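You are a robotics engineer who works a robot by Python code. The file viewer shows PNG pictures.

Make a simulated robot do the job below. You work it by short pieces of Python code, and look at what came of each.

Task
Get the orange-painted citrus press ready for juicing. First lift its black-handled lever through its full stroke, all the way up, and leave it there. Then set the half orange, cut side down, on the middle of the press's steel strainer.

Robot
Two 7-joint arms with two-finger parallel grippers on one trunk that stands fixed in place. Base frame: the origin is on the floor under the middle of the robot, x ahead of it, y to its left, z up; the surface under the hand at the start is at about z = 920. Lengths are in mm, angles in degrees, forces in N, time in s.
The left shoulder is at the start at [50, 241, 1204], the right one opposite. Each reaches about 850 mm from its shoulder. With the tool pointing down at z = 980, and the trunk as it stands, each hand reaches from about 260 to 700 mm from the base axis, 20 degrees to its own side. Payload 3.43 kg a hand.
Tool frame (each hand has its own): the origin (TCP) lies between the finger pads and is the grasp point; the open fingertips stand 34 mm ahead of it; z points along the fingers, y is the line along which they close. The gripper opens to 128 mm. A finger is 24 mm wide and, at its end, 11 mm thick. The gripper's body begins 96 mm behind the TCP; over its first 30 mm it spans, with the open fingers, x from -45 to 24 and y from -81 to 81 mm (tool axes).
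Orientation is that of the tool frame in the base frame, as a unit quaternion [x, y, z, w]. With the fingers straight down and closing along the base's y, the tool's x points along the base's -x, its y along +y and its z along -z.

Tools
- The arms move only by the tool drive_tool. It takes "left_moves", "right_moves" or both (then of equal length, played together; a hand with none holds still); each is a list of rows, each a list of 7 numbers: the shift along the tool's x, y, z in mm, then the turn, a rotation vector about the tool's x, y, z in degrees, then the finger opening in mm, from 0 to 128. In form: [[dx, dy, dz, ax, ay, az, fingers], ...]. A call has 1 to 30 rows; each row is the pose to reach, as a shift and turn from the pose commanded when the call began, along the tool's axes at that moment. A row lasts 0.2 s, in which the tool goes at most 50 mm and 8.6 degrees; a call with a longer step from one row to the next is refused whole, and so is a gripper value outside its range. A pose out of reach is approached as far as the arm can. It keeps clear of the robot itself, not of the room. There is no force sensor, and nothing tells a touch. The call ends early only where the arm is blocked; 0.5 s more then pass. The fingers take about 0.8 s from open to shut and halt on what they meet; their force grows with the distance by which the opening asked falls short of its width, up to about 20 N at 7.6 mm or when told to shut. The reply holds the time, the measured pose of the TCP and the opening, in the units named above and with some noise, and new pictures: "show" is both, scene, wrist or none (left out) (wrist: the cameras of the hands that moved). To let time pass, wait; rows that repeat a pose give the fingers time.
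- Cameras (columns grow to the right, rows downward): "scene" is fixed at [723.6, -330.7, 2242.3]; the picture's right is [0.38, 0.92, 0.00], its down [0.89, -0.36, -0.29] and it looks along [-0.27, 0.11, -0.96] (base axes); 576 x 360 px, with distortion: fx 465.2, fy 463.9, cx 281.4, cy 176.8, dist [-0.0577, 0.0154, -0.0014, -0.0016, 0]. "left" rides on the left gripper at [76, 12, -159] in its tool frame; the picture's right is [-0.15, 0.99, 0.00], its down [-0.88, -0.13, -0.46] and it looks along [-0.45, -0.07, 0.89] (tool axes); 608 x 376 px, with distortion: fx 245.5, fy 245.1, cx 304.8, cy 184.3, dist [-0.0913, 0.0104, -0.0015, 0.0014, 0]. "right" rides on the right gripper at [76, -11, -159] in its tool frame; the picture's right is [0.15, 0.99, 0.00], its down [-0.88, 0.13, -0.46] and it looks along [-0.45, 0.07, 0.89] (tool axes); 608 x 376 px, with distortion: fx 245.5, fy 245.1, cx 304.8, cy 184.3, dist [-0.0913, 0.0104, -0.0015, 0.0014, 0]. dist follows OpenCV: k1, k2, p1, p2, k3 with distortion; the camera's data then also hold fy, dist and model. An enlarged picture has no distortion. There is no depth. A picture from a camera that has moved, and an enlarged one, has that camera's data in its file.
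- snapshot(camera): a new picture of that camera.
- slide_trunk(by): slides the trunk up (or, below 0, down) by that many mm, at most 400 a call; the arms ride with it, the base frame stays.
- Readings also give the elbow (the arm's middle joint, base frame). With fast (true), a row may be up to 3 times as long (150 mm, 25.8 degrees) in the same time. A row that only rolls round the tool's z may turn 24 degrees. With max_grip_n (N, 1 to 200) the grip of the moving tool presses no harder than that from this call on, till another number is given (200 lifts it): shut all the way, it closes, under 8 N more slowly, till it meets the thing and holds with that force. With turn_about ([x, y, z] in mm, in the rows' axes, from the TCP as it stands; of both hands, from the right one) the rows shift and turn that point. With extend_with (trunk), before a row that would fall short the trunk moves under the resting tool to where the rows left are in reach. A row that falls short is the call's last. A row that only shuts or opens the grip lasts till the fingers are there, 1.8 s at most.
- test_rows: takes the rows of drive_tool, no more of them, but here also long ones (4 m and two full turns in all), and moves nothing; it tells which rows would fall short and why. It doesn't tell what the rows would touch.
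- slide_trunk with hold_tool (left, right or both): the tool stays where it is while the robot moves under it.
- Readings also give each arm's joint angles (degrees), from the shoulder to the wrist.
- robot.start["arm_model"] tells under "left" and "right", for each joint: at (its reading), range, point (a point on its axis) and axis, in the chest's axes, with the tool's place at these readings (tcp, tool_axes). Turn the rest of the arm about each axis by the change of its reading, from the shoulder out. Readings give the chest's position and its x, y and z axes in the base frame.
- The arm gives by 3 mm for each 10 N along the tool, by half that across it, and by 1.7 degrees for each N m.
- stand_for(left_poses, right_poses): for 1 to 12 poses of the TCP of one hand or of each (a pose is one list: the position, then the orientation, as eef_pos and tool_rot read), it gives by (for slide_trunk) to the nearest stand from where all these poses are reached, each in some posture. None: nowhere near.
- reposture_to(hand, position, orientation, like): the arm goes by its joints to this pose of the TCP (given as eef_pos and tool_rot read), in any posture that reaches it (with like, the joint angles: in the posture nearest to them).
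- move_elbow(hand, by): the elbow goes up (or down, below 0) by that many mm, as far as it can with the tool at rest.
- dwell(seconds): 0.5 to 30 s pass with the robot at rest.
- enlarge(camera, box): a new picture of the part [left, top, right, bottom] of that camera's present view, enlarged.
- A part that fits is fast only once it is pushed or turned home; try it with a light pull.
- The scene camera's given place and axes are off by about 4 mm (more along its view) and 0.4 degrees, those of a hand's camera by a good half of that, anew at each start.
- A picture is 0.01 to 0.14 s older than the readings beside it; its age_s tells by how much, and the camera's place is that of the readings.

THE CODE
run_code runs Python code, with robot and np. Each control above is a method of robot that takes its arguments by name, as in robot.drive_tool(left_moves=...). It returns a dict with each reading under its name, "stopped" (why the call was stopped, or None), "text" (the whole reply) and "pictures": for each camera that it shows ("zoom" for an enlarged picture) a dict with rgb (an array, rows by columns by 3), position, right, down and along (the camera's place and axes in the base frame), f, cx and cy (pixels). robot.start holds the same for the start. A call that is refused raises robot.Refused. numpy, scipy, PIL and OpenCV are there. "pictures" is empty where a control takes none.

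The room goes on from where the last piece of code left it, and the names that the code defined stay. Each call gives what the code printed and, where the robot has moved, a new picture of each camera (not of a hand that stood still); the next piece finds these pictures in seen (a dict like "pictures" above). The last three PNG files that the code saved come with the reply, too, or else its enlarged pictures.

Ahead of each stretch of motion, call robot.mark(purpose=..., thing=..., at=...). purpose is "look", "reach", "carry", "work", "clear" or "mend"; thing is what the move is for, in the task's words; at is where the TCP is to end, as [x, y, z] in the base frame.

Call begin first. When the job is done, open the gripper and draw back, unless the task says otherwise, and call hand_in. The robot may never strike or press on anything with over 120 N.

Request:
begin()

```text
The code runs in /workdir/runs/start0.
time_s: 0.0
left_eef_pos: [406.0, 242.1, 1279.9]
left_tool_rot: [0.0, 1.0, 0.0, 0.0]
left_grip_width: 128.2
left_joint angles: [136.7, 41.8, -97.9, 85.7, -55.5, 115.2, -130.6]
left_elbow: [221.1, 432.7, 1381.0]
right_eef_pos: [170.5, -603.2, 1232.6]
right_tool_rot: [0.0, 1.0, -0.001, 0.0]
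right_grip_width: 128.0
right_joint angles: [128.5, 13.6, 65.4, 88.7, 52.2, 101.9, 65.3]
right_elbow: [278.9, -333.0, 1397.0]
trunk travel left (down, up): [-375.0, 26.0]
chest position: [0.6, -0.5, 1204.2]
chest axes: [[1.0, 0.0, 0.0], [0.0, 1.0, 0.0], [0.0, 0.0, 1.0]]
at 0 s; pictures: scene, right, left
```

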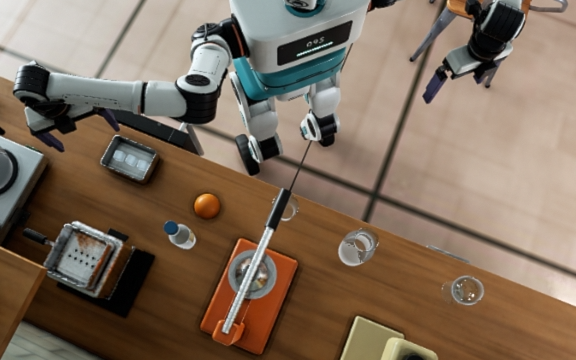

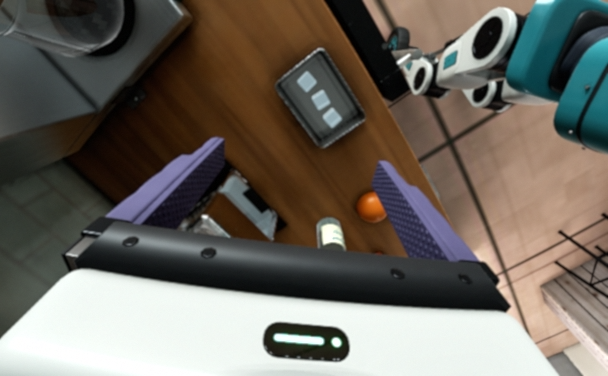

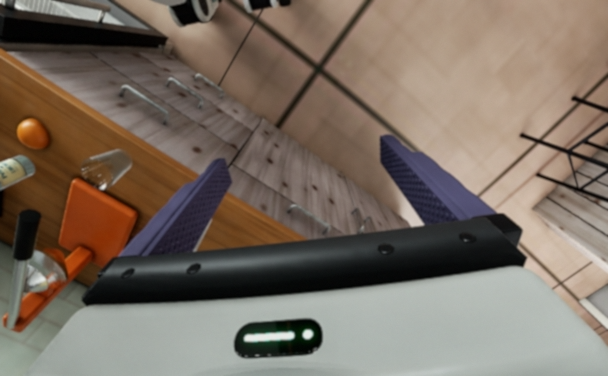

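```python
import json
from PIL import Image
print({k:v for k,v in robot.start.items() if k not in('pictures','text')})
for k,p in robot.start['pictures'].items():
    print(k,{a:b for a,b in p.items() if a!='rgb'})
z1=robot.enlarge(camera='scene',box=[170,170,330,360])
print(z1['text'])
z2=robot.enlarge(camera='left',box=[0,100,170,350])
z3=robot.enlarge(camera='right',box=[290,160,420,270])
for z in (z1,z2,z3):
    print({a:(b if a!='rgb' else b.shape) for a,b in z['pictures']['zoom'].items()})
```

```text
{'stopped': None, 'time_s': 0.0, 'left_eef_pos': [406.0, 242.1, 1279.9], 'left_tool_rot': [0.0, 1.0, 0.0, 0.0], 'left_grip_width': 128.2, 'left_joint angles': [136.7, 41.8, -97.9, 85.7, -55.5, 115.2, -130.6], 'left_elbow': [221.1, 432.7, 1381.0], 'right_eef_pos': [170.5, -603.2, 1232.6], 'right_tool_rot': [0.0, 1.0, -0.001, 0.0], 'right_grip_width': 128.0, 'right_joint angles': [128.5, 13.6, 65.4, 88.7, 52.2, 101.9, 65.3], 'right_elbow': [278.9, -333.0, 1397.0], 'trunk travel left (down, up)': [-375.0, 26.0], 'chest position': [0.6, -0.5, 1204.2], 'chest axes': [[1.0, 0.0, 0.0], [0.0, 1.0, 0.0], [0.0, 0.0, 1.0]], 'arm_model': {'left': {'at': [136.68, 41.8, -97.86, 85.74, -55.5, 115.16, -130.59], 'range': [[-66.0, 170.0], [-23.0, 147.0], [-147.0, 147.0], [2.0, 144.0], [-164.0, 164.0], [-115.0, 115.0], [-172.0, 172.0]], 'point': [[50.0, 176.8, 0.0], [50.0, 241.2, 0.0], [97.6, 303.1, 50.4], [219.6, 433.0, 175.9], [285.5, 381.5, 227.0], [405.6, 241.3, 313.9], [405.6, 241.3, 258.9]], 'axis': [[0.0, -1.0, 0.0], [-0.7276, 0.0, 0.686], [-0.5114, -0.6665, -0.5424], [0.6582, 0.1019, -0.7459], [-0.5889, 0.687, -0.4258], [0.7593, 0.6507, -0.0003], [-0.0002, 0.0007, 1.0]], 'slides': [False, False, False, False, False, False, False], 'tcp': [405.7, 241.1, 77.9], 'tool_axes': [[-1.0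, -0.0001, -0.0002], [-0.0001, 1.0, -0.0007], [0.0002, -0.0007, -1.0]]}, 'right': {'at': [128.49, 13.59, 65.43, 88.67, 52.16, 101.88, 65.31], 'range': [[-66.0, 170.0], [-23.0, 147.0], [-147.0, 147.0], [2.0, 144.0], [-164.0, 164.0], [-115.0, 115.0], [-172.0, 172.0]], 'point': [[50.0, -176.7, 0.0], [50.0, -241.1, 0.0], [120.8, -263.0, 56.3], [277.3, -331.7, 191.4], [253.5, -421.3, 223.2], [170.3, -602.7, 265.4], [170.3, -602.7, 210.4]], 'axis': [[0.0, -1.0, 0.0], [0.6224, 0.0, -0.7827], [0.7608, -0.2349, 0.605], [0.4896, -0.4042, -0.7726], [-0.4082, -0.8892, 0.2065], [0.9088, -0.4172, 0.0002], [-0.0001, -0.0007, -1.0]], 'slides': [False, False, False, False, False, False, False], 'tcp': [170.2, -602.9, 29.4], 'tool_axes': [[-1.0, -0.0005, 0.0001], [-0.0005, 1.0, -0.0007], [-0.0001, -0.0007, -1.0]]}}}
scene {'position': array([ 723.6, -330.7, 2242.3]), 'right': array([0.3801, 0.9249, 0.    ]), 'down': array([ 0.8857, -0.364 , -0.2883]), 'along': array([-0.2667,  0.1096, -0.9575]), 'f': 465.2, 'cx': 281.4, 'cy': 176.8, 'fy': 463.9, 'dist': array([-0.0577,  0.0154, -0.0014, -0.0016,  0.    ]), 'model': 'radial', 'age_s': 0.059}
right {'position': array([  94.4, -613.4, 1393.6]), 'right': array([-1.463e-01,  9.892e-01,  5.000e-04]), 'down': array([0.8805, 0.13  , 0.4558]), 'along': array([ 0.4508,  0.0671, -0.8901]), 'f': 245.5, 'cx': 304.8, 'cy': 184.3, 'fy': 245.1, 'dist': array([-0.0913,  0.0104, -0.0015,  0.0014,  0.    ]), 'model': 'radial', 'age_s': 0.037}
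left {'position': array([ 329.1,  252.6, 1440.8]), 'right': array([1.463e-01, 9.892e-01, 3.000e-04]), 'down': array([ 0.8803, -0.1303,  0.456 ]), 'along': array([ 0.4512, -0.0664, -0.89  ]), 'f': 245.5, 'cx': 304.8, 'cy': 184.3, 'fy': 245.1, 'dist': array([-0.0913,  0.0104, -0.0015,  0.0014,  0.    ]), 'model': 'radial', 'age_s': 0.025}
1.86 times; it has an f, cx and cy of its own
{'position': array([ 723.6, -330.7, 2242.3]), 'right': array([0.3801, 0.9249, 0.    ]), 'down': array([ 0.8857, -0.364 , -0.2883]), 'along': array([-0.2667,  0.1096, -0.9575]), 'f': 864.2, 'cx': 346.7, 'cy': 12.5, 'age_s': 0.059, 'rgb': (358, 576, 3)}
{'position': array([ 329.1,  252.6, 1440.8]), 'right': array([1.463e-01, 9.892e-01, 3.000e-04]), 'down': array([ 0.8803, -0.1303,  0.456 ]), 'along': array([ 0.4512, -0.0664, -0.89  ]), 'f': 303.4, 'cx': 482.4, 'cy': 122.9, 'age_s': 0.025, 'rgb': (378, 608, 3)}
{'position': array([  94.4, -613.4, 1393.6]), 'right': array([-1.463e-01,  9.892e-01,  5.000e-04]), 'down': array([0.8805, 0.13  , 0.4558]), 'along': array([ 0.4508,  0.0671, -0.8901]), 'f': 816.4, 'cx': 131.3, 'cy': 82.2, 'age_s': 0.037, 'rgb': (378, 608, 3)}
at 0 s; pictures: 002_zoom.png, 003_zoom.png, 004_zoom.png
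```

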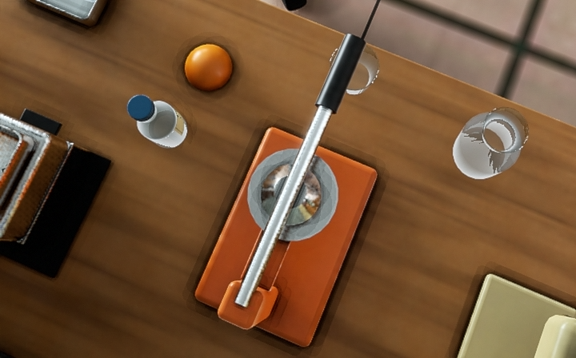

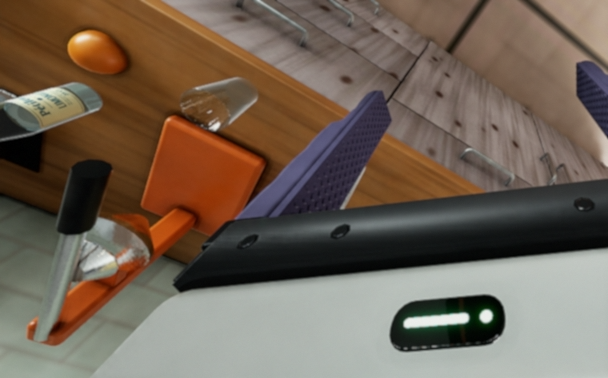

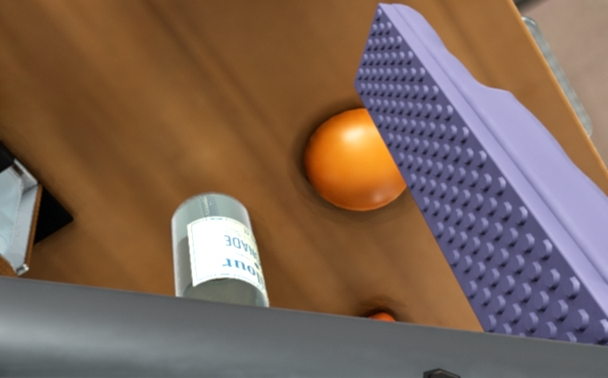

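```python
Z={}
def zoom(cam,box,name):
    z=robot.enlarge(camera=cam,box=box)['pictures']['zoom']
    Z[name]=z
    im=Image.fromarray(z['rgb']); im=im.resize((im.width*2,im.height*2),Image.LANCZOS); im.save(name+'.png')
    print(name,{a:(b if a!='rgb' else b.shape) for a,b in z.items()})
    return z
zoom('scene',[190,275,310,355],'s1')
zoom('scene',[220,180,340,260],'s2')
zoom('left',[0,200,100,340],'l1')
```

```text
s1 {'position': array([ 723.6, -330.7, 2242.3]), 'right': array([0.3801, 0.9249, 0.    ]), 'down': array([ 0.8857, -0.364 , -0.2883]), 'along': array([-0.2667,  0.1096, -0.9575]), 'f': 2034.7, 'cx': 426.1, 'cy': -432.5, 'age_s': 0.059, 'rgb': (358, 576, 3)}
s2 {'position': array([ 723.6, -330.7, 2242.3]), 'right': array([0.3801, 0.9249, 0.    ]), 'down': array([ 0.8857, -0.364 , -0.2883]), 'along': array([-0.2667,  0.1096, -0.9575]), 'f': 2069.4, 'cx': 293.8, 'cy': -14.3, 'age_s': 0.059, 'rgb': (358, 576, 3)}
l1 {'position': array([ 329.1,  252.6, 1440.8]), 'right': array([1.463e-01, 9.892e-01, 3.000e-04]), 'down': array([ 0.8803, -0.1303,  0.456 ]), 'along': array([ 0.4512, -0.0664, -0.89  ]), 'f': 527.8, 'cx': 839.5, 'cy': -37.2, 'age_s': 0.025, 'rgb': (378, 608, 3)}
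at 0 s; pictures: s1.png, s2.png, l1.png
```

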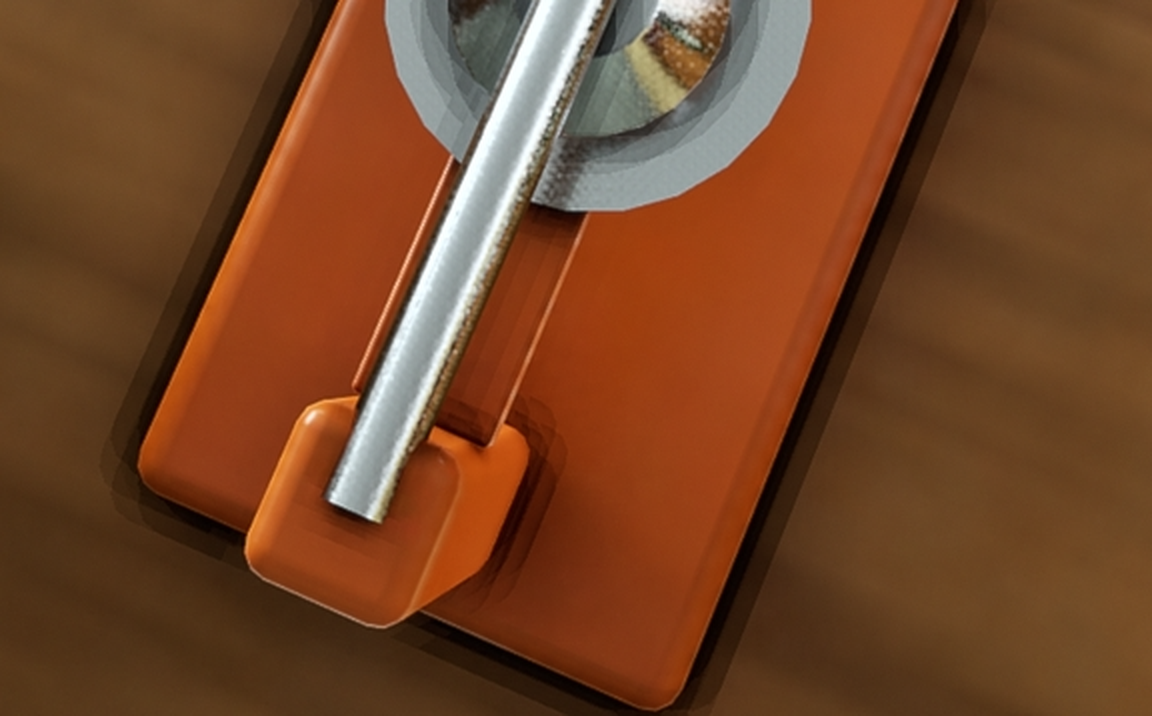

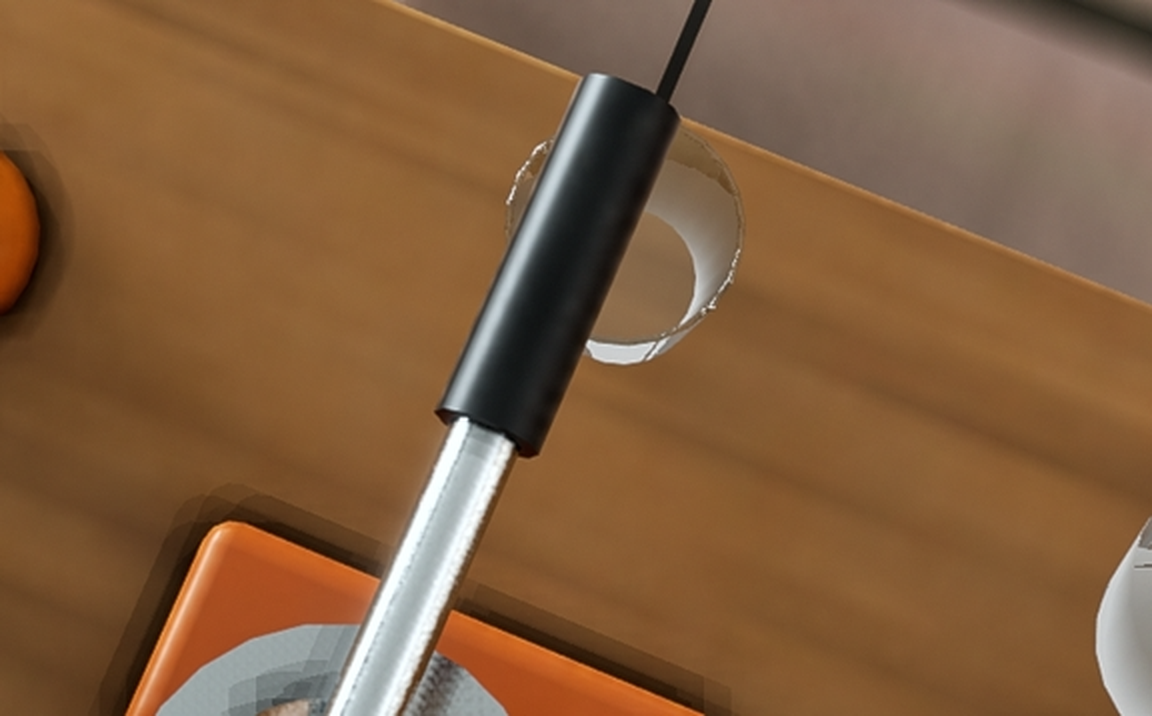

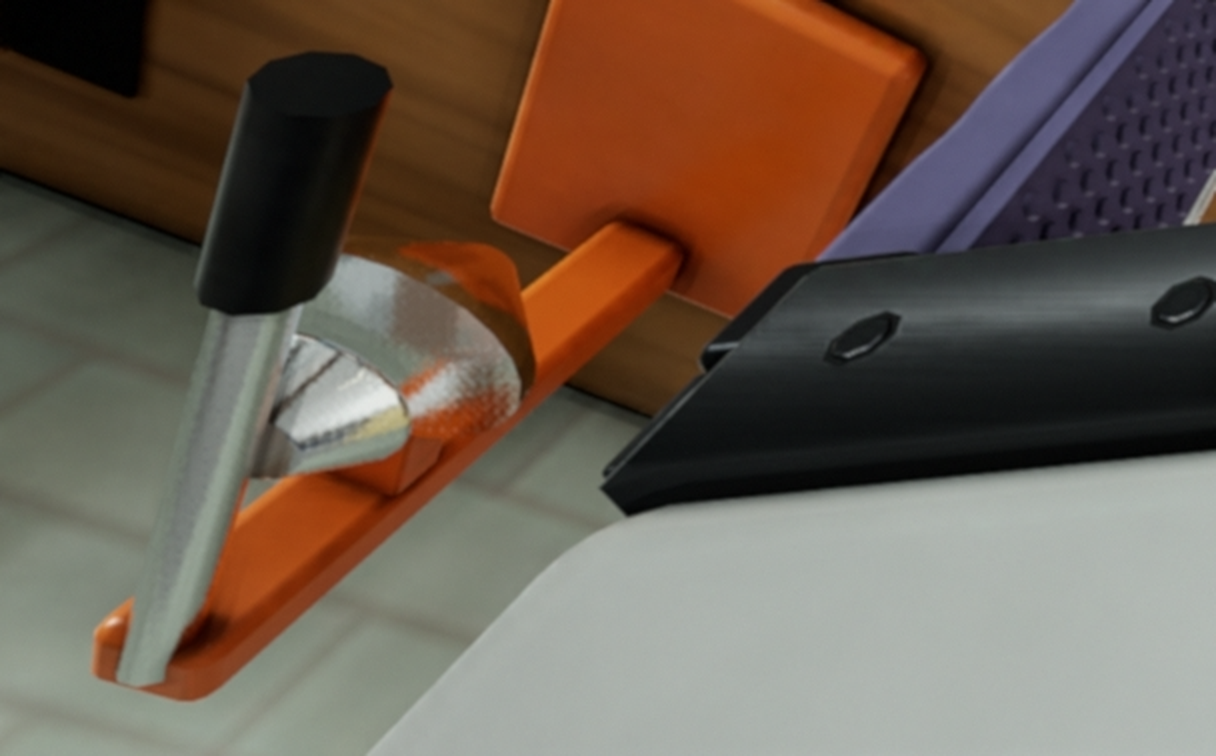

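```python
import cv2
from scipy.spatial.transform import Rotation as R
np.set_printoptions(precision=1,suppress=True)
def ray(p,u,v,s=1):
    u=(u+.5)/s-.5; v=(v+.5)/s-.5
    if 'dist' in p and p['dist'] is not None:
        K=np.array([[p['f'],0,p['cx']],[0,p.get('fy',p['f']),p['cy']],[0,0,1]])
        x,y=cv2.undistortPoints(np.array([[[u,v]]],float),K,np.array(p['dist'],float))[0,0]
    else:
        x=(u-p['cx'])/p['f']; y=(v-p['cy'])/p['f']
    d=np.array(p['along'])+x*np.array(p['right'])+y*np.array(p['down'])
    return np.array(p['position'],float),d/np.linalg.norm(d)
def proj(p,X,s=1):
    X=np.array(X,float)-p['position']
    c=np.array([X@p['right'],X@p['down'],X@p['along']])
    if 'dist' in p and p['dist'] is not None:
        K=np.array([[p['f'],0,p['cx']],[0,p.get('fy',p['f']),p['cy']],[0,0,1]])
        uv=cv2.projectPoints(c[None],np.zeros(3),np.zeros(3),K,np.array(p['dist'],float))[0][0,0]
    else: uv=np.array([p['cx']+p['f']*c[0]/c[2],p['cy']+p['f']*c[1]/c[2]])
    return (uv+.5)*s-.5
def tri(*rs):
    A=np.zeros((3,3));b=np.zeros(3)
    for o,d in rs:
        M=np.eye(3)-np.outer(d,d);A+=M;b+=M@o
    X=np.linalg.solve(A,b)
    return X,[round(float(np.linalg.norm(np.cross(X-o,d))),1) for o,d in rs]
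def atz(r,z):
    o,d=r; return o+d*(z-o[2])/d[2]
print('handle end',tri(ray(Z['s2'],634,95,2),ray(Z['l1'],319,84,2)))
print('handle start',tri(ray(Z['s2'],487,432,2),ray(Z['l1'],258,290,2)))
print('root',tri(ray(Z['s1'],355,510,2),ray(Z['l1'],141,678,2)))
print('base far right corner',tri(ray(Z['s1'],145,475,2),ray(Z['l1'],492,215,2)))
print('col top corner',tri(ray(Z['s1'],312,412,2),ray(Z['l1'],110,625,2)))
S=robot.start['pictures']
print('orange',tri(ray(S['scene'],207,206),ray(S['left'],33,133),ray(S['right'],373,206)))
for uv in[(145,475),(665,705)]: print(atz(ray(Z['s1'],*uv,2),935))
print(atz(ray(Z['s2'],222,525,2),935))
zoom('scene',[180,180,240,260],'s3')
zoom('scene',[215,240,290,310],'s4')
zoom('left',[0,100,140,210],'l2')
```

```text
handle end (array([ 461.2, -208.4, 1162.9]), [1.5, 1.5])
handle start (array([ 533. , -279.6, 1171. ]), [1.7, 1.7])
root (array([ 710.7, -456.2, 1190.7]), [1.2, 1.2])
base far right corner (array([ 673.3, -541.9,  940.4]), [0.8, 0.8])
col top corner (array([ 685.2, -458.8, 1183.3]), [1.5, 1.5])
orange (array([ 359.6, -415.4,  926.3]), [3.0, 1.8, 4.3])
[ 672.3 -543.2  935. ]
[ 793.8 -420.5  935. ]
[ 484.8 -358.1  935. ]
s3 {'position': array([ 723.6, -330.7, 2242.3]), 'right': array([0.4, 0.9, 0. ]), 'down': array([ 0.9, -0.4, -0.3]), 'along': array([-0.3,  0.1, -1. ]), 'f': 2067.2, 'cx': 606.1, 'cy': -14.3, 'age_s': 0.059, 'rgb': (358, 576, 3)}
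s4 {'position': array([ 723.6, -330.7, 2242.3]), 'right': array([0.4, 0.9, 0. ]), 'down': array([ 0.9, -0.4, -0.3]), 'along': array([-0.3,  0.1, -1. ]), 'f': 2347.2, 'cx': 434.4, 'cy': -320.3, 'age_s': 0.059, 'rgb': (358, 576, 3)}
l2 {'position': array([ 329.1,  252.6, 1440.8]), 'right': array([0.1, 1. , 0. ]), 'down': array([ 0.9, -0.1,  0.5]), 'along': array([ 0.5, -0.1, -0.9]), 'f': 708.1, 'cx': 1078.2, 'cy': 287.1, 'age_s': 0.025, 'rgb': (378, 608, 3)}
at 0 s; pictures: s3.png, s4.png, l2.png
```

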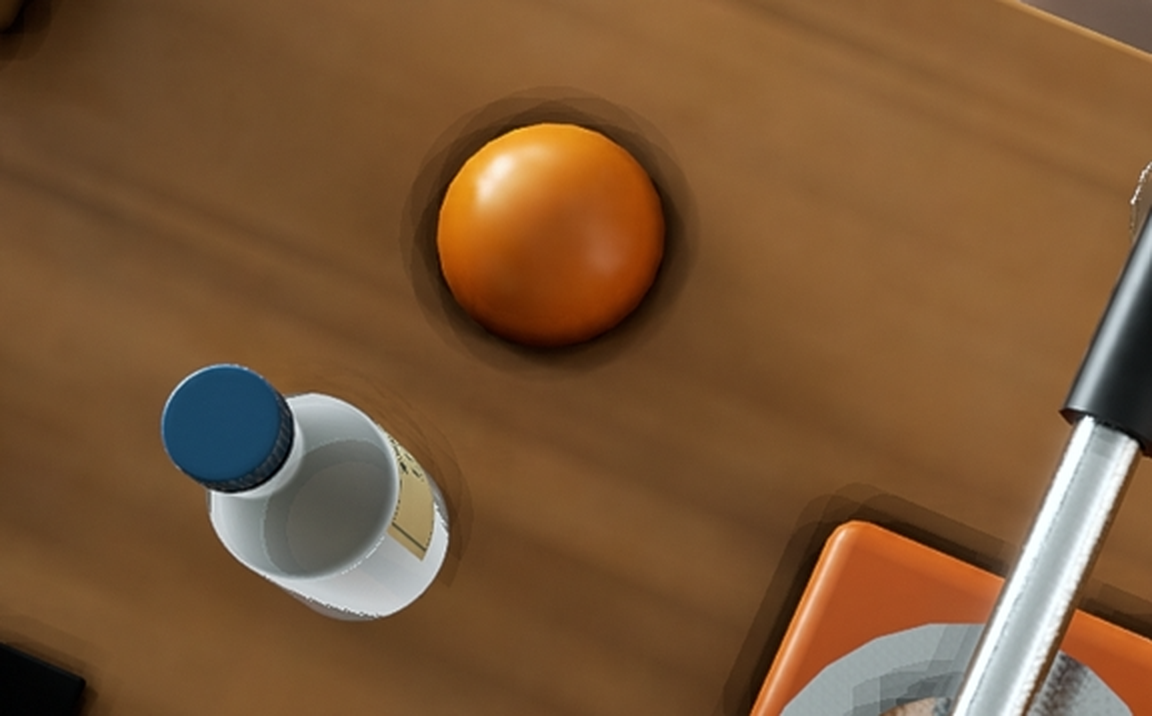

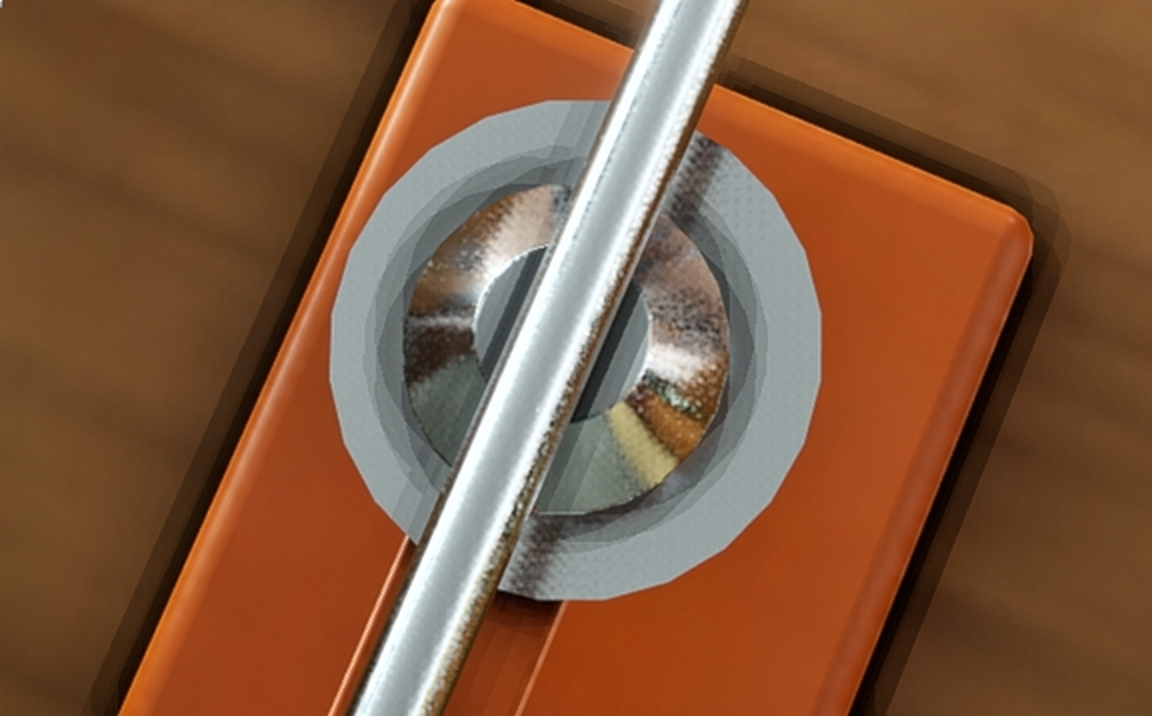

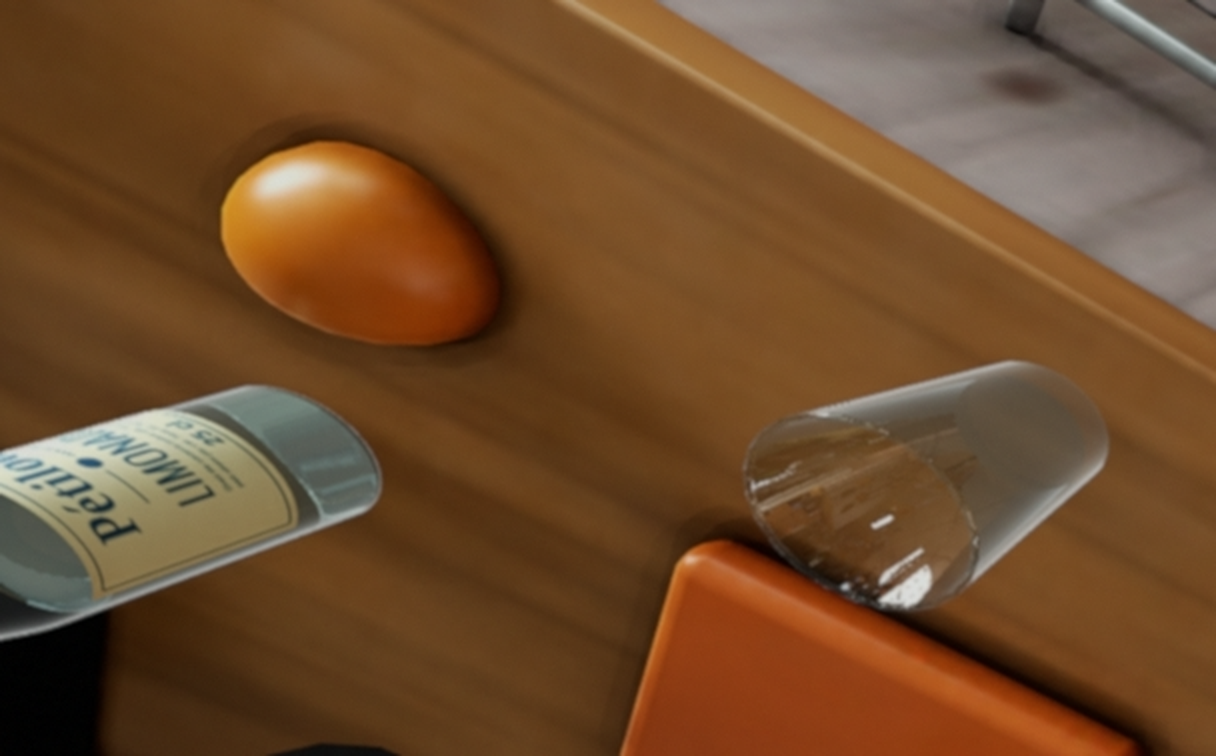

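```python
np.set_printoptions(precision=2,suppress=True)
print('glass rim',tri(ray(Z['s2'],625,230,2),ray(Z['l2'],860,510,2)))
print('glass bottom',tri(ray(Z['s2'],615,285,2),ray(Z['l2'],1030,440,2)))
print('bottle cap',tri(ray(Z['s3'],225,423,2),(atz(ray(Z['s3'],365,540,2),920),np.array([0,0,1.]))))
print('orange',atz(ray(Z['s3'],552,240,2),922))
for z in (1060,1080,1100): print('strainer',atz(ray(Z['s4'],576,350,2),z), proj(Z['l1'],atz(ray(Z['s4'],576,350,2),z),2))
UP=np.array([0,0,1.]); az=np.radians(-44.8)
U=np.array([np.cos(az),np.sin(az),0]); Hh=np.cross(UP,U)
HINGE=np.array([710.7,-456.2,1190.])
def ori(e,azd=-44.8):
    a=np.radians(azd);u=np.array([np.cos(a),np.sin(a),0]);h=np.cross(UP,u)
    e=np.radians(e); z=u*np.cos(e)+UP*np.sin(e)
    return R.from_matrix(np.array([np.cross(h,z),h,z]).T)
def lev(th,r):
    t=np.radians(th); return HINGE+r*(-U*np.cos(t)+UP*np.sin(t))
cmd=[np.array(robot.start['right_eef_pos']),R.from_quat(robot.start['right_tool_rot'])]
def rows(poses):
    p0,r0=cmd
    return [[*map(float,r0.inv().apply(p-p0)),*map(float,(r0.inv()*r).as_rotvec(degrees=True)),float(g)] for p,r,g in poses]
for e in (0,-15,-30):
    P=[(np.array([330,-330,1260.]),ori(-55,-25),80),(lev(-4.5,410)+[0,0,20],ori(e),80),(lev(-4.5,295),ori(e),80)]+[(lev(t,295),ori(e+(10-e)*max(0,t-30)/70),20) for t in range(10,121,10)]
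    print(e,robot.test_rows(right_moves=rows(P)))
```

```text
glass rim (array([ 460.65, -209.69, 1005.43]), [1.0, 1.0])
glass bottom (array([ 463.06, -210.83,  929.04]), [4.3, 4.3])
bottle cap (array([ 427.69, -502.7 , 1119.46]), [0.5, 0.5])
orange [ 358.42 -414.3   922.  ]
strainer [ 603.26 -359.68 1060.  ] [493.02 235.44]
strainer [ 605.3  -359.19 1080.  ] [453.47 269.74]
strainer [ 607.34 -358.7  1100.  ] [411.07 306.52]
0 {'stopped': None, 'text': "right hand would fall short: row 1, 2, 3, 4, 5, 6, 7, 8, 9, 10, 11, 12, 13, 14, 15 (row 1: the arm would meet the robot's body; short by 125.0 mm and 17.0 degrees; no clear posture reaches the last pose from here; with extend_with the robot looks for a place from which the rows are in reach)", 'right hand would fall short': "row 1, 2, 3, 4, 5, 6, 7, 8, 9, 10, 11, 12, 13, 14, 15 (row 1: the arm would meet the robot's body; short by 125.0 mm and 17.0 degrees; no clear posture reaches the last pose from here; with extend_with the robot looks for a place from which the rows are in reach)", 'pictures': {}}
-15 {'stopped': None, 'text': "right hand would fall short: row 1, 2, 3, 4, 5, 6, 7, 8, 9, 10, 11, 12, 13, 14, 15 (row 1: the arm would meet the robot's body; short by 125.0 mm and 17.0 degrees; no clear posture reaches the last pose from here; with extend_with the robot looks for a place from which the rows are in reach)", 'right hand would fall short': "row 1, 2, 3, 4, 5, 6, 7, 8, 9, 10, 11, 12, 13, 14, 15 (row 1: the arm would meet the robot's body; short by 125.0 mm and 17.0 degrees; no clear posture reaches the last pose from here; with extend_with the robot looks for a place from which the rows are in reach)", 'pictures': {}}
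-30 {'stopped': None, 'text': "right hand would fall short: row 1, 2, 3, 4, 5, 6, 7, 8, 9, 10, 11, 12, 13, 14, 15 (row 1: the arm would meet the robot's body; short by 125.0 mm and 17.0 degrees; no clear posture reaches the last pose from here; with extend_with the robot looks for a place from which the rows are in reach)", 'right hand would fall short': "row 1, 2, 3, 4, 5, 6, 7, 8, 9, 10, 11, 12, 13, 14, 15 (row 1: the arm would meet the robot's body; short by 125.0 mm and 17.0 degrees; no clear posture reaches the last pose from here; with extend_with the robot looks for a place from which the rows are in reach)", 'pictures': {}}
at 0 s; pictures: scene
```

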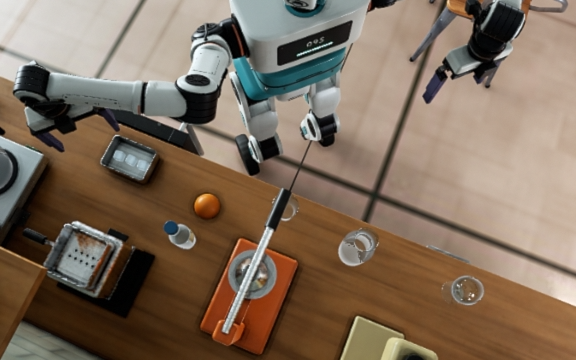

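```python
from scipy.optimize import least_squares
AM=robot.start['arm_model']['right']; CH=np.array(robot.start['chest position'])
q0=np.array(AM['at']); RG=np.array(AM['range']); PT=np.array(AM['point']); AX=np.array(AM['axis']); AX/=np.linalg.norm(AX,axis=1)[:,None]
T0=np.array(AM['tool_axes']).T
def fk(q,full=False):
    Rm=np.eye(3);t=np.zeros(3);pts=[]
    for i in range(7):
        pts.append(Rm@PT[i]+t+CH)
        Ri=R.from_rotvec(AX[i]*np.radians(q[i]-q0[i])).as_matrix()
        t=t+Rm@(PT[i]-Ri@PT[i]);Rm=Rm@Ri
    p=Rm@np.array(AM['tcp'])+t+CH
    return (p,R.from_matrix(Rm@T0),pts) if full else (p,R.from_matrix(Rm@T0))
def ik(p,r,qs,w=0.02):
    qs=np.clip(qs,RG[:,0]+.01,RG[:,1]-.01)
    def f(q):
        a,b=fk(q); return np.r_[a-p,(r.inv()*b).as_rotvec(degrees=True)*4,w*(q-qs)]
    s=least_squares(f,qs,bounds=(RG[:,0],RG[:,1]),max_nfev=60)
    return s.x,np.linalg.norm(s.fun[:6])
rng=np.random.default_rng(0)
def sols(p,r,n=14):
    out=[]
    for i in range(n):
        q,e=ik(p,r,rng.uniform(RG[:,0],RG[:,1]) if i else q0,0.002)
        if e<2: out.append(q)
    return out
for e in (0,-20,-40,-60,-80):
    p=lev(-4.5,295); print('e',e)
    for q in sols(p,ori(e)): print('   ',q.round(),fk(q,True)[2][3].round(),fk(q,True)[2][5].round())
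    print(robot.stand_for(right_poses=[[*map(float,p),*map(float,ori(e).as_quat())]])['text'])
```

```text
e 0
    [  43.   17.  -50.  123.  125.  115. -132.] [ 265. -318.  993.] [ 335.  -83. 1167.]
    [ 129.   10. -137.  123. -125.  115.  -34.] [ 298. -284. 1387.] [ 335.  -83. 1167.]
    [ 15. -23. -21. 123. -83. -68.  30.] [ 144. -114.  937.] [ 335.  -83. 1167.]
    [ 129.   10. -137.  123. -125.  115.  -34.] [ 298. -284. 1387.] [ 335.  -83. 1167.]
    [ 129.   10. -137.  123. -125.  115.  -34.] [ 298. -284. 1387.] [ 335.  -83. 1167.]
    [  15.  -23.  -21.  123.   97.   68. -150.] [ 144. -114.  937.] [ 335.  -83. 1167.]
    [  43.   17.  -50.  123.  -55. -115.   48.] [ 265. -317.  992.] [ 335.  -83. 1167.]
    [  43.   17.  -50.  123.  -55. -115.   48.] [ 265. -318.  993.] [ 335.  -83. 1167.]
by: 0.0
e -20
    [ 33. -22. -19. 122. -70. -97.  17.] [ 222. -121.  975.] [ 345.  -93. 1248.]
    [ 134.   21. -128.  122.   66. -103.  133.] [ 269. -340. 1402.] [ 345.  -93. 1248.]
    [  36.  -15.  -22.  122.  115.  104. -160.] [ 239. -154.  973.] [ 345.  -93. 1248.]
    [  32.  -23.  -18.  122.  110.   96. -163.] [ 219. -115.  976.] [ 345.  -93. 1248.]
by: 0.0
e -40
    [ -50.  147.   66.  115.   76. -101.  116.] [ 261. -395. 1373.] [ 374. -122. 1319.]
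    [ 113.   37.  -94.  115. -115.  115.  -69.] [ 291. -410. 1305.] [ 374. -122. 1319.]
    [ -66.  143.   85.  115.   66. -114.  112.] [ 290. -410. 1309.] [ 374. -122. 1319.]
    [ 113.   37.  -94.  115.   65. -115.  111.] [ 291. -410. 1306.] [ 374. -122. 1319.]
    [ 113.   37.  -94.  115.   65. -115.  111.] [ 291. -410. 1306.] [ 374. -122. 1319.]
    [ 120.   36. -102.  115.   70. -110.  114.] [ 280. -407. 1332.] [ 374. -122. 1319.]
    [ 113.   37.  -94.  115.   65. -115.  111.] [ 291. -410. 1306.] [ 374. -122. 1319.]
    [ 113.   37.  -94.  115.   65. -115.  111.] [ 291. -410. 1306.] [ 374. -122. 1319.]
    [ -50.  147.   66.  115. -104.  101.  -64.] [ 262. -395. 1373.] [ 374. -122. 1319.]
by: 0.0
e -60
    [ 140.   34. -123.  103.  -81.   88.  -78.] [ 232. -400. 1401.] [ 418. -166. 1371.]
    [ 122.   39. -100.  103.   87. -103.  103.] [ 266. -423. 1335.] [ 418. -166. 1371.]
    [ 140.   33. -123.  103.   99.  -87.  102.] [ 231. -399. 1402.] [ 418. -166. 1371.]
    [-39. 147.  55. 103. 100. -86. 102.] [ 229. -397. 1406.] [ 418. -166. 1371.]
    [-39. 147.  55. 103. 100. -86. 102.] [ 229. -397. 1406.] [ 418. -166. 1371.]
    [ 136.   36. -118.  103.   96.  -91.  102.] [ 240. -408. 1386.] [ 418. -166. 1371.]
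    [ 133.   37. -114.  103.  -86.   94.  -77.] [ 247. -412. 1374.] [ 418. -166. 1371.]
by: 0.0
e -80
    [-39. 147.  50.  88. 121. -86.  85.] [ 230. -397. 1404.] [ 473. -220. 1399.]
    [ 105.   40.  -75.   88.   91. -115.   93.] [ 292. -424. 1273.] [ 473. -220. 1399.]
    [ 124.   40. -103.   88.  105. -100.   91.] [ 261. -425. 1340.] [ 473. -220. 1399.]
    [113.  41. -87.  88. -83. 109. -88.] [ 279. -428. 1301.] [ 473. -220. 1399.]
    [ 105.   40.  -75.   88.   91. -115.   93.] [ 292. -424. 1273.] [ 473. -220. 1399.]
    [-39. 147.  50.  88. 121. -86.  85.] [ 230. -397. 1404.] [ 473. -220. 1399.]
    [-39. 147.  50.  88. -59.  86. -95.] [ 230. -397. 1404.] [ 473. -220. 1399.]
    [-39. 147.  50.  88. 121. -86.  85.] [ 230. -397. 1404.] [ 473. -220. 1399.]
    [ 105.   40.  -75.   88.   91. -115.   93.] [ 292. -424. 1273.] [ 473. -220. 1399.]
by: 0.0
at 0 s; pictures: scene
```

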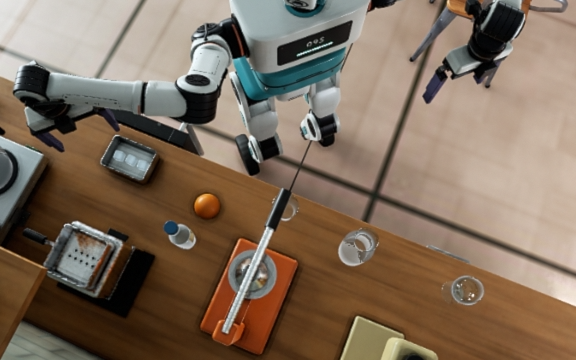

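```python
from scipy.spatial.transform import Slerp
def interp(keys,step=40,ang=7):
    out=[]
    for (p0,r0,g0),(p1,r1,g1) in zip(keys[:-1],keys[1:]):
        n=int(np.ceil(max(np.linalg.norm(p1-p0)/step,np.degrees((r0.inv()*r1).magnitude())/ang,1)))
        sl=Slerp([0,1],R.concatenate([r0,r1]))
        for i in range(1,n+1):
            s=i/n; out.append((p0+(p1-p0)*s,sl(s),g0+(g1-g0)*s))
    return out
def track(keys,q,show=4):
    P=interp(keys)
    for i,(p,r,g) in enumerate(P):
        q,e=ik(p,r,q,0.1)
        if i%show==0 or e>3 or i==len(P)-1: print(i,p.round(),q.round(),'elb',fk(q,True)[2][3].round(),'err %.0f'%e)
    return q
def T(keys):
    t=robot.test_rows(right_moves=rows(keys))['text']; print(t); return t
st=(cmd[0],cmd[1],128)
print('edge',atz(ray(Z['s2'],400,5,2),920),atz(ray(Z['s2'],1150,300,2),920))
for e in (-20,-45,-70):
  for via in ([400,-560,1290.],[480,-480,1330.]):
    K=[(np.array(via),ori((e-90)/2,-25),80),(lev(-4.5,330)+[0,0,90],ori(e),80),(lev(-4.5,295),ori(e),80)]+[(lev(t,295),ori(e+(5-e)*t/100),20) for t in range(10,111,20)]
    print(e,via);T(K)
K=[(np.array([450,-520,1310.]),ori(-70,-25),80),(lev(-4.5,330)+[0,0,90],ori(-45),80),(lev(-4.5,295),ori(-45),80)]
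track([st]+K,q0,2)
```

```text
edge [ 342.13 -241.63  920.  ] [528.18 -52.43 920.  ]
-20 [400, -560, 1290.0]
right hand would fall short: row 2, 3, 4, 5, 6, 7, 8, 9 (row 2: the arm would meet the robot's body; short by 282.0 mm and 33.0 degrees; no clear posture reaches the last pose from here; with extend_with the robot looks for a place from which the rows are in reach)
-20 [480, -480, 1330.0]
right hand would fall short: row 2, 3, 4, 5, 6, 7, 8, 9 (row 2: the arm would meet the robot's body; short by 263.0 mm and 39.0 degrees; no clear posture reaches the last pose from here; with extend_with the robot looks for a place from which the rows are in reach)
-45 [400, -560, 1290.0]
right hand would fall short: row 2, 3, 4, 5, 6, 7, 8, 9 (row 2: the arm would meet the robot's body; short by 245.0 mm and 21.0 degrees; no clear posture reaches the last pose from here; with extend_with the robot looks for a place from which the rows are in reach)
-45 [480, -480, 1330.0]
right hand would fall short: row 2, 3, 4, 5, 6, 7, 8, 9 (row 2: the arm would meet the robot's body; short by 231.0 mm and 26.0 degrees; no clear posture reaches the last pose from here; with extend_with the robot looks for a place from which the rows are in reach)
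-70 [400, -560, 1290.0]
right hand would fall short: row 2, 3, 4, 5, 6, 7, 8, 9 (row 2: the arm would meet the robot's body; short by 220.0 mm and 14.0 degrees; no clear posture reaches the last pose from here; with extend_with the robot looks for a place from which the rows are in reach)
-70 [480, -480, 1330.0]
right hand would fall short: row 2, 3, 4, 5, 6, 7, 8, 9 (row 2: the arm would meet the robot's body; short by 189.0 mm and 16.0 degrees; no clear posture reaches the last pose from here; with extend_with the robot looks for a place from which the rows are in reach)
0 [ 205. -593. 1242.] [127.  10.  66.  88.  55. 104.  72.] elb [ 286. -316. 1393.] err 0
2 [ 275. -572. 1262.] [125.   5.  67.  85.  62. 108.  88.] elb [ 297. -286. 1388.] err 0
4 [ 345. -551. 1281.] [124.   0.  68.  81.  70. 109. 105.] elb [ 304. -261. 1383.] err 0
6 [ 415. -530. 1300.] [123.  -3.  69.  74.  77. 108. 124.] elb [ 308. -243. 1379.] err 0
8 [ 453. -483. 1303.] [120. -13.  69.  80.  81. 104. 134.] elb [ 313. -190. 1363.] err 0
10 [ 460. -409. 1289.] [103. -23.  48.  95.  93. 112. 140.] elb [ 331. -134. 1282.] err 0
11 [ 464. -372. 1282.] [ 95. -23.  39.  98.  99. 115. 146.] elb [ 339. -132. 1244.] err 23
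12 [ 467. -335. 1275.] [ 84. -23.  26. 102. 106. 115. 155.] elb [ 340. -129. 1190.] err 48
13 [ 470. -298. 1268.] [ 71. -23.  12. 109. 112. 115. 167.] elb [ 329. -124. 1131.] err 61
14 [ 474. -261. 1261.] [ 63. -23.   1. 113. 114. 115. 172.] elb [ 315. -121. 1094.] err 68
15 [ 477. -224. 1254.] [ 58. -23.  -6. 117. 114. 115. 172.] elb [ 303. -119. 1072.] err 82
16 [ 486. -233. 1225.] [ 55. -23.  -4. 118. 116. 115. 172.] elb [ 296. -119. 1059.] err 72
17 [ 494. -241. 1196.] [ 53. -23.  -2. 119. 118. 115. 172.] elb [ 290. -120. 1048.] err 64
18 [ 502. -249. 1167.] [ 51. -23.   0. 119. 120. 115. 172.] elb [ 284. -121. 1039.] err 59
at 0 s; pictures: scene
```

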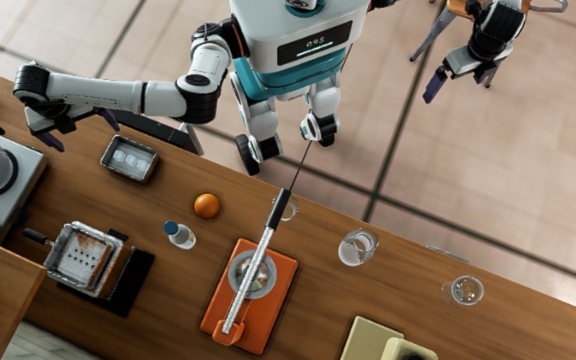

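```python
def gori(th,phi,psi,sg):
    t_=np.radians(th);a=-U*np.cos(t_)+UP*np.sin(t_);t=U*np.sin(t_)+UP*np.cos(t_)
    f=np.radians(phi);s=np.radians(psi)
    z=np.cos(s)*(np.cos(f)*Hh+np.sin(f)*t)-np.sin(s)*a
    y=sg*(np.cos(f)*t-np.sin(f)*Hh)
    return R.from_matrix(np.array([np.cross(y,z),y,z]).T)
for sg in (1,-1):
  for phi,psi in ((0,0),(0,25),(-25,0),(-25,25),(-45,0),(-45,25)):
    r=gori(-4.5,phi,psi,sg);p=lev(-4.5,295)
    K=[(p-r.apply([0,0,90]),r,80),(p,r,80)]+[(lev(t,295),gori(t,phi+(90-phi)*min(1,(t+4.5)/90),psi*(1-min(1,(t+4.5)/90)),sg),20) for t in range(10,101,15)]
    print(sg,phi,psi,'turn',np.degrees((cmd[1].inv()*r).magnitude()).round());T(K)
```

```text
1 0 0 turn 97.0
right hand would fall short: row 5, 6, 7, 8, 9 (row 5: joint 3, 7 at its end (1 is at the shoulder); short by 31.0 mm and 9.0 degrees; no clear posture reaches the last pose from here; it does with the tool turned by [-12.0, -18.0, 21.0] degrees about the base axes; with extend_with the robot looks for a place from which the rows are in reach)
1 0 25 turn 109.0
right hand would fall short: row 1, 2, 3, 4, 5, 6, 7, 8, 9 (row 1: joint 4 at its end (1 is at the shoulder); short by 57.0 mm and 15.0 degrees; no clear posture reaches the last pose from here; it does with the tool turned by [-12.0, -18.0, 21.0] degrees about the base axes; with extend_with the robot looks for a place from which the rows are in reach)
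1 -25 0 turn 76.0
right hand would fall short: row 5, 6, 7, 8, 9 (row 5: joint 3, 7 at its end (1 is at the shoulder); short by 15.0 mm and 5.0 degrees; no clear posture reaches the last pose from here; it does with the tool turned by [-12.0, -18.0, 21.0] degrees about the base axes; with extend_with the robot looks for a place from which the rows are in reach)
1 -25 25 turn 88.0
right hand would fall short: row 1, 2, 3, 5, 6, 7, 8, 9 (row 1: joint 1, 4 at its end (1 is at the shoulder); short by 38.0 mm and 8.0 degrees; no clear posture reaches the last pose from here; it does with the tool turned by [-12.0, -18.0, 21.0] degrees about the base axes; with extend_with the robot looks for a place from which the rows are in reach)
1 -45 0 turn 62.0
right hand would fall short: row 5, 6, 7, 8, 9 (row 5: joint 3, 7 at its end (1 is at the shoulder); short by 29.0 mm and 10.0 degrees; no clear posture reaches the last pose from here; it does with the tool turned by [-12.0, -18.0, 21.0] degrees about the base axes; with extend_with the robot looks for a place from which the rows are in reach)
1 -45 25 turn 74.0
right hand would fall short: row 1, 2, 3, 5, 6, 7, 8, 9 (row 1: the arm would meet the robot's body; short by 154.0 mm and 27.0 degrees; no clear posture reaches the last pose from here; it does with the tool turned by [-12.0, -18.0, 21.0] degrees about the base axes; with extend_with the robot looks for a place from which the rows are in reach)
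-1 0 0 turn 152.0
right hand would fall short: row 5, 6, 7, 8, 9 (row 5: joint 3, 5 at its end (1 is at the shoulder); short by 18.0 mm and 5.0 degrees; no clear posture reaches the last pose from here; it does with the tool turned by [-12.0, -18.0, 21.0] degrees about the base axes; with extend_with the robot looks for a place from which the rows are in reach)
-1 0 25 turn 136.0
right hand would fall short: row 1, 2, 3, 4, 5, 6, 7, 8, 9 (row 1: joint 4 at its end (1 is at the shoulder); short by 212.0 mm and 70.0 degrees; no clear posture reaches the last pose from here; it does with the tool turned by [-12.0, -18.0, 21.0] degrees about the base axes; with extend_with the robot looks for a place from which the rows are in reach)
-1 -25 0 turn 145.0
right hand would fall short: row 6, 7, 8, 9 (row 6: joint 3, 5 at its end (1 is at the shoulder); short by 18.0 mm and 6.0 degrees; no clear posture reaches the last pose from here; it does with the tool turned by [-12.0, -18.0, 21.0] degrees about the base axes; with extend_with the robot looks for a place from which the rows are in reach)
-1 -25 25 turn 133.0
right hand would fall short: row 1, 2, 3, 4, 5, 6, 7, 8, 9 (row 1: the arm would meet the robot's body; short by 242.0 mm and 77.0 degrees; no clear posture reaches the last pose from here; it does with the tool turned by [-12.0, -18.0, 21.0] degrees about the base axes; with extend_with the robot looks for a place from which the rows are in reach)
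-1 -45 0 turn 140.0
right hand would fall short: row 7, 8, 9 (row 7: joint 3, 5 at its end (1 is at the shoulder); short by 55.0 mm and 23.0 degrees; no clear posture reaches the last pose from here; it does with the tool turned by [-12.0, -18.0, 21.0] degrees about the base axes; with extend_with the robot looks for a place from which the rows are in reach)
-1 -45 25 turn 132.0
right hand would fall short: row 1, 2, 3, 4, 5, 6, 7, 8, 9 (row 1: the arm would meet the robot's body; short by 261.0 mm and 80.0 degrees; no clear posture reaches the last pose from here; it does with the tool turned by [-12.0, -18.0, 21.0] degrees about the base axes; with extend_with the robot looks for a place from which the rows are in reach)
at 0 s; pictures: scene
```

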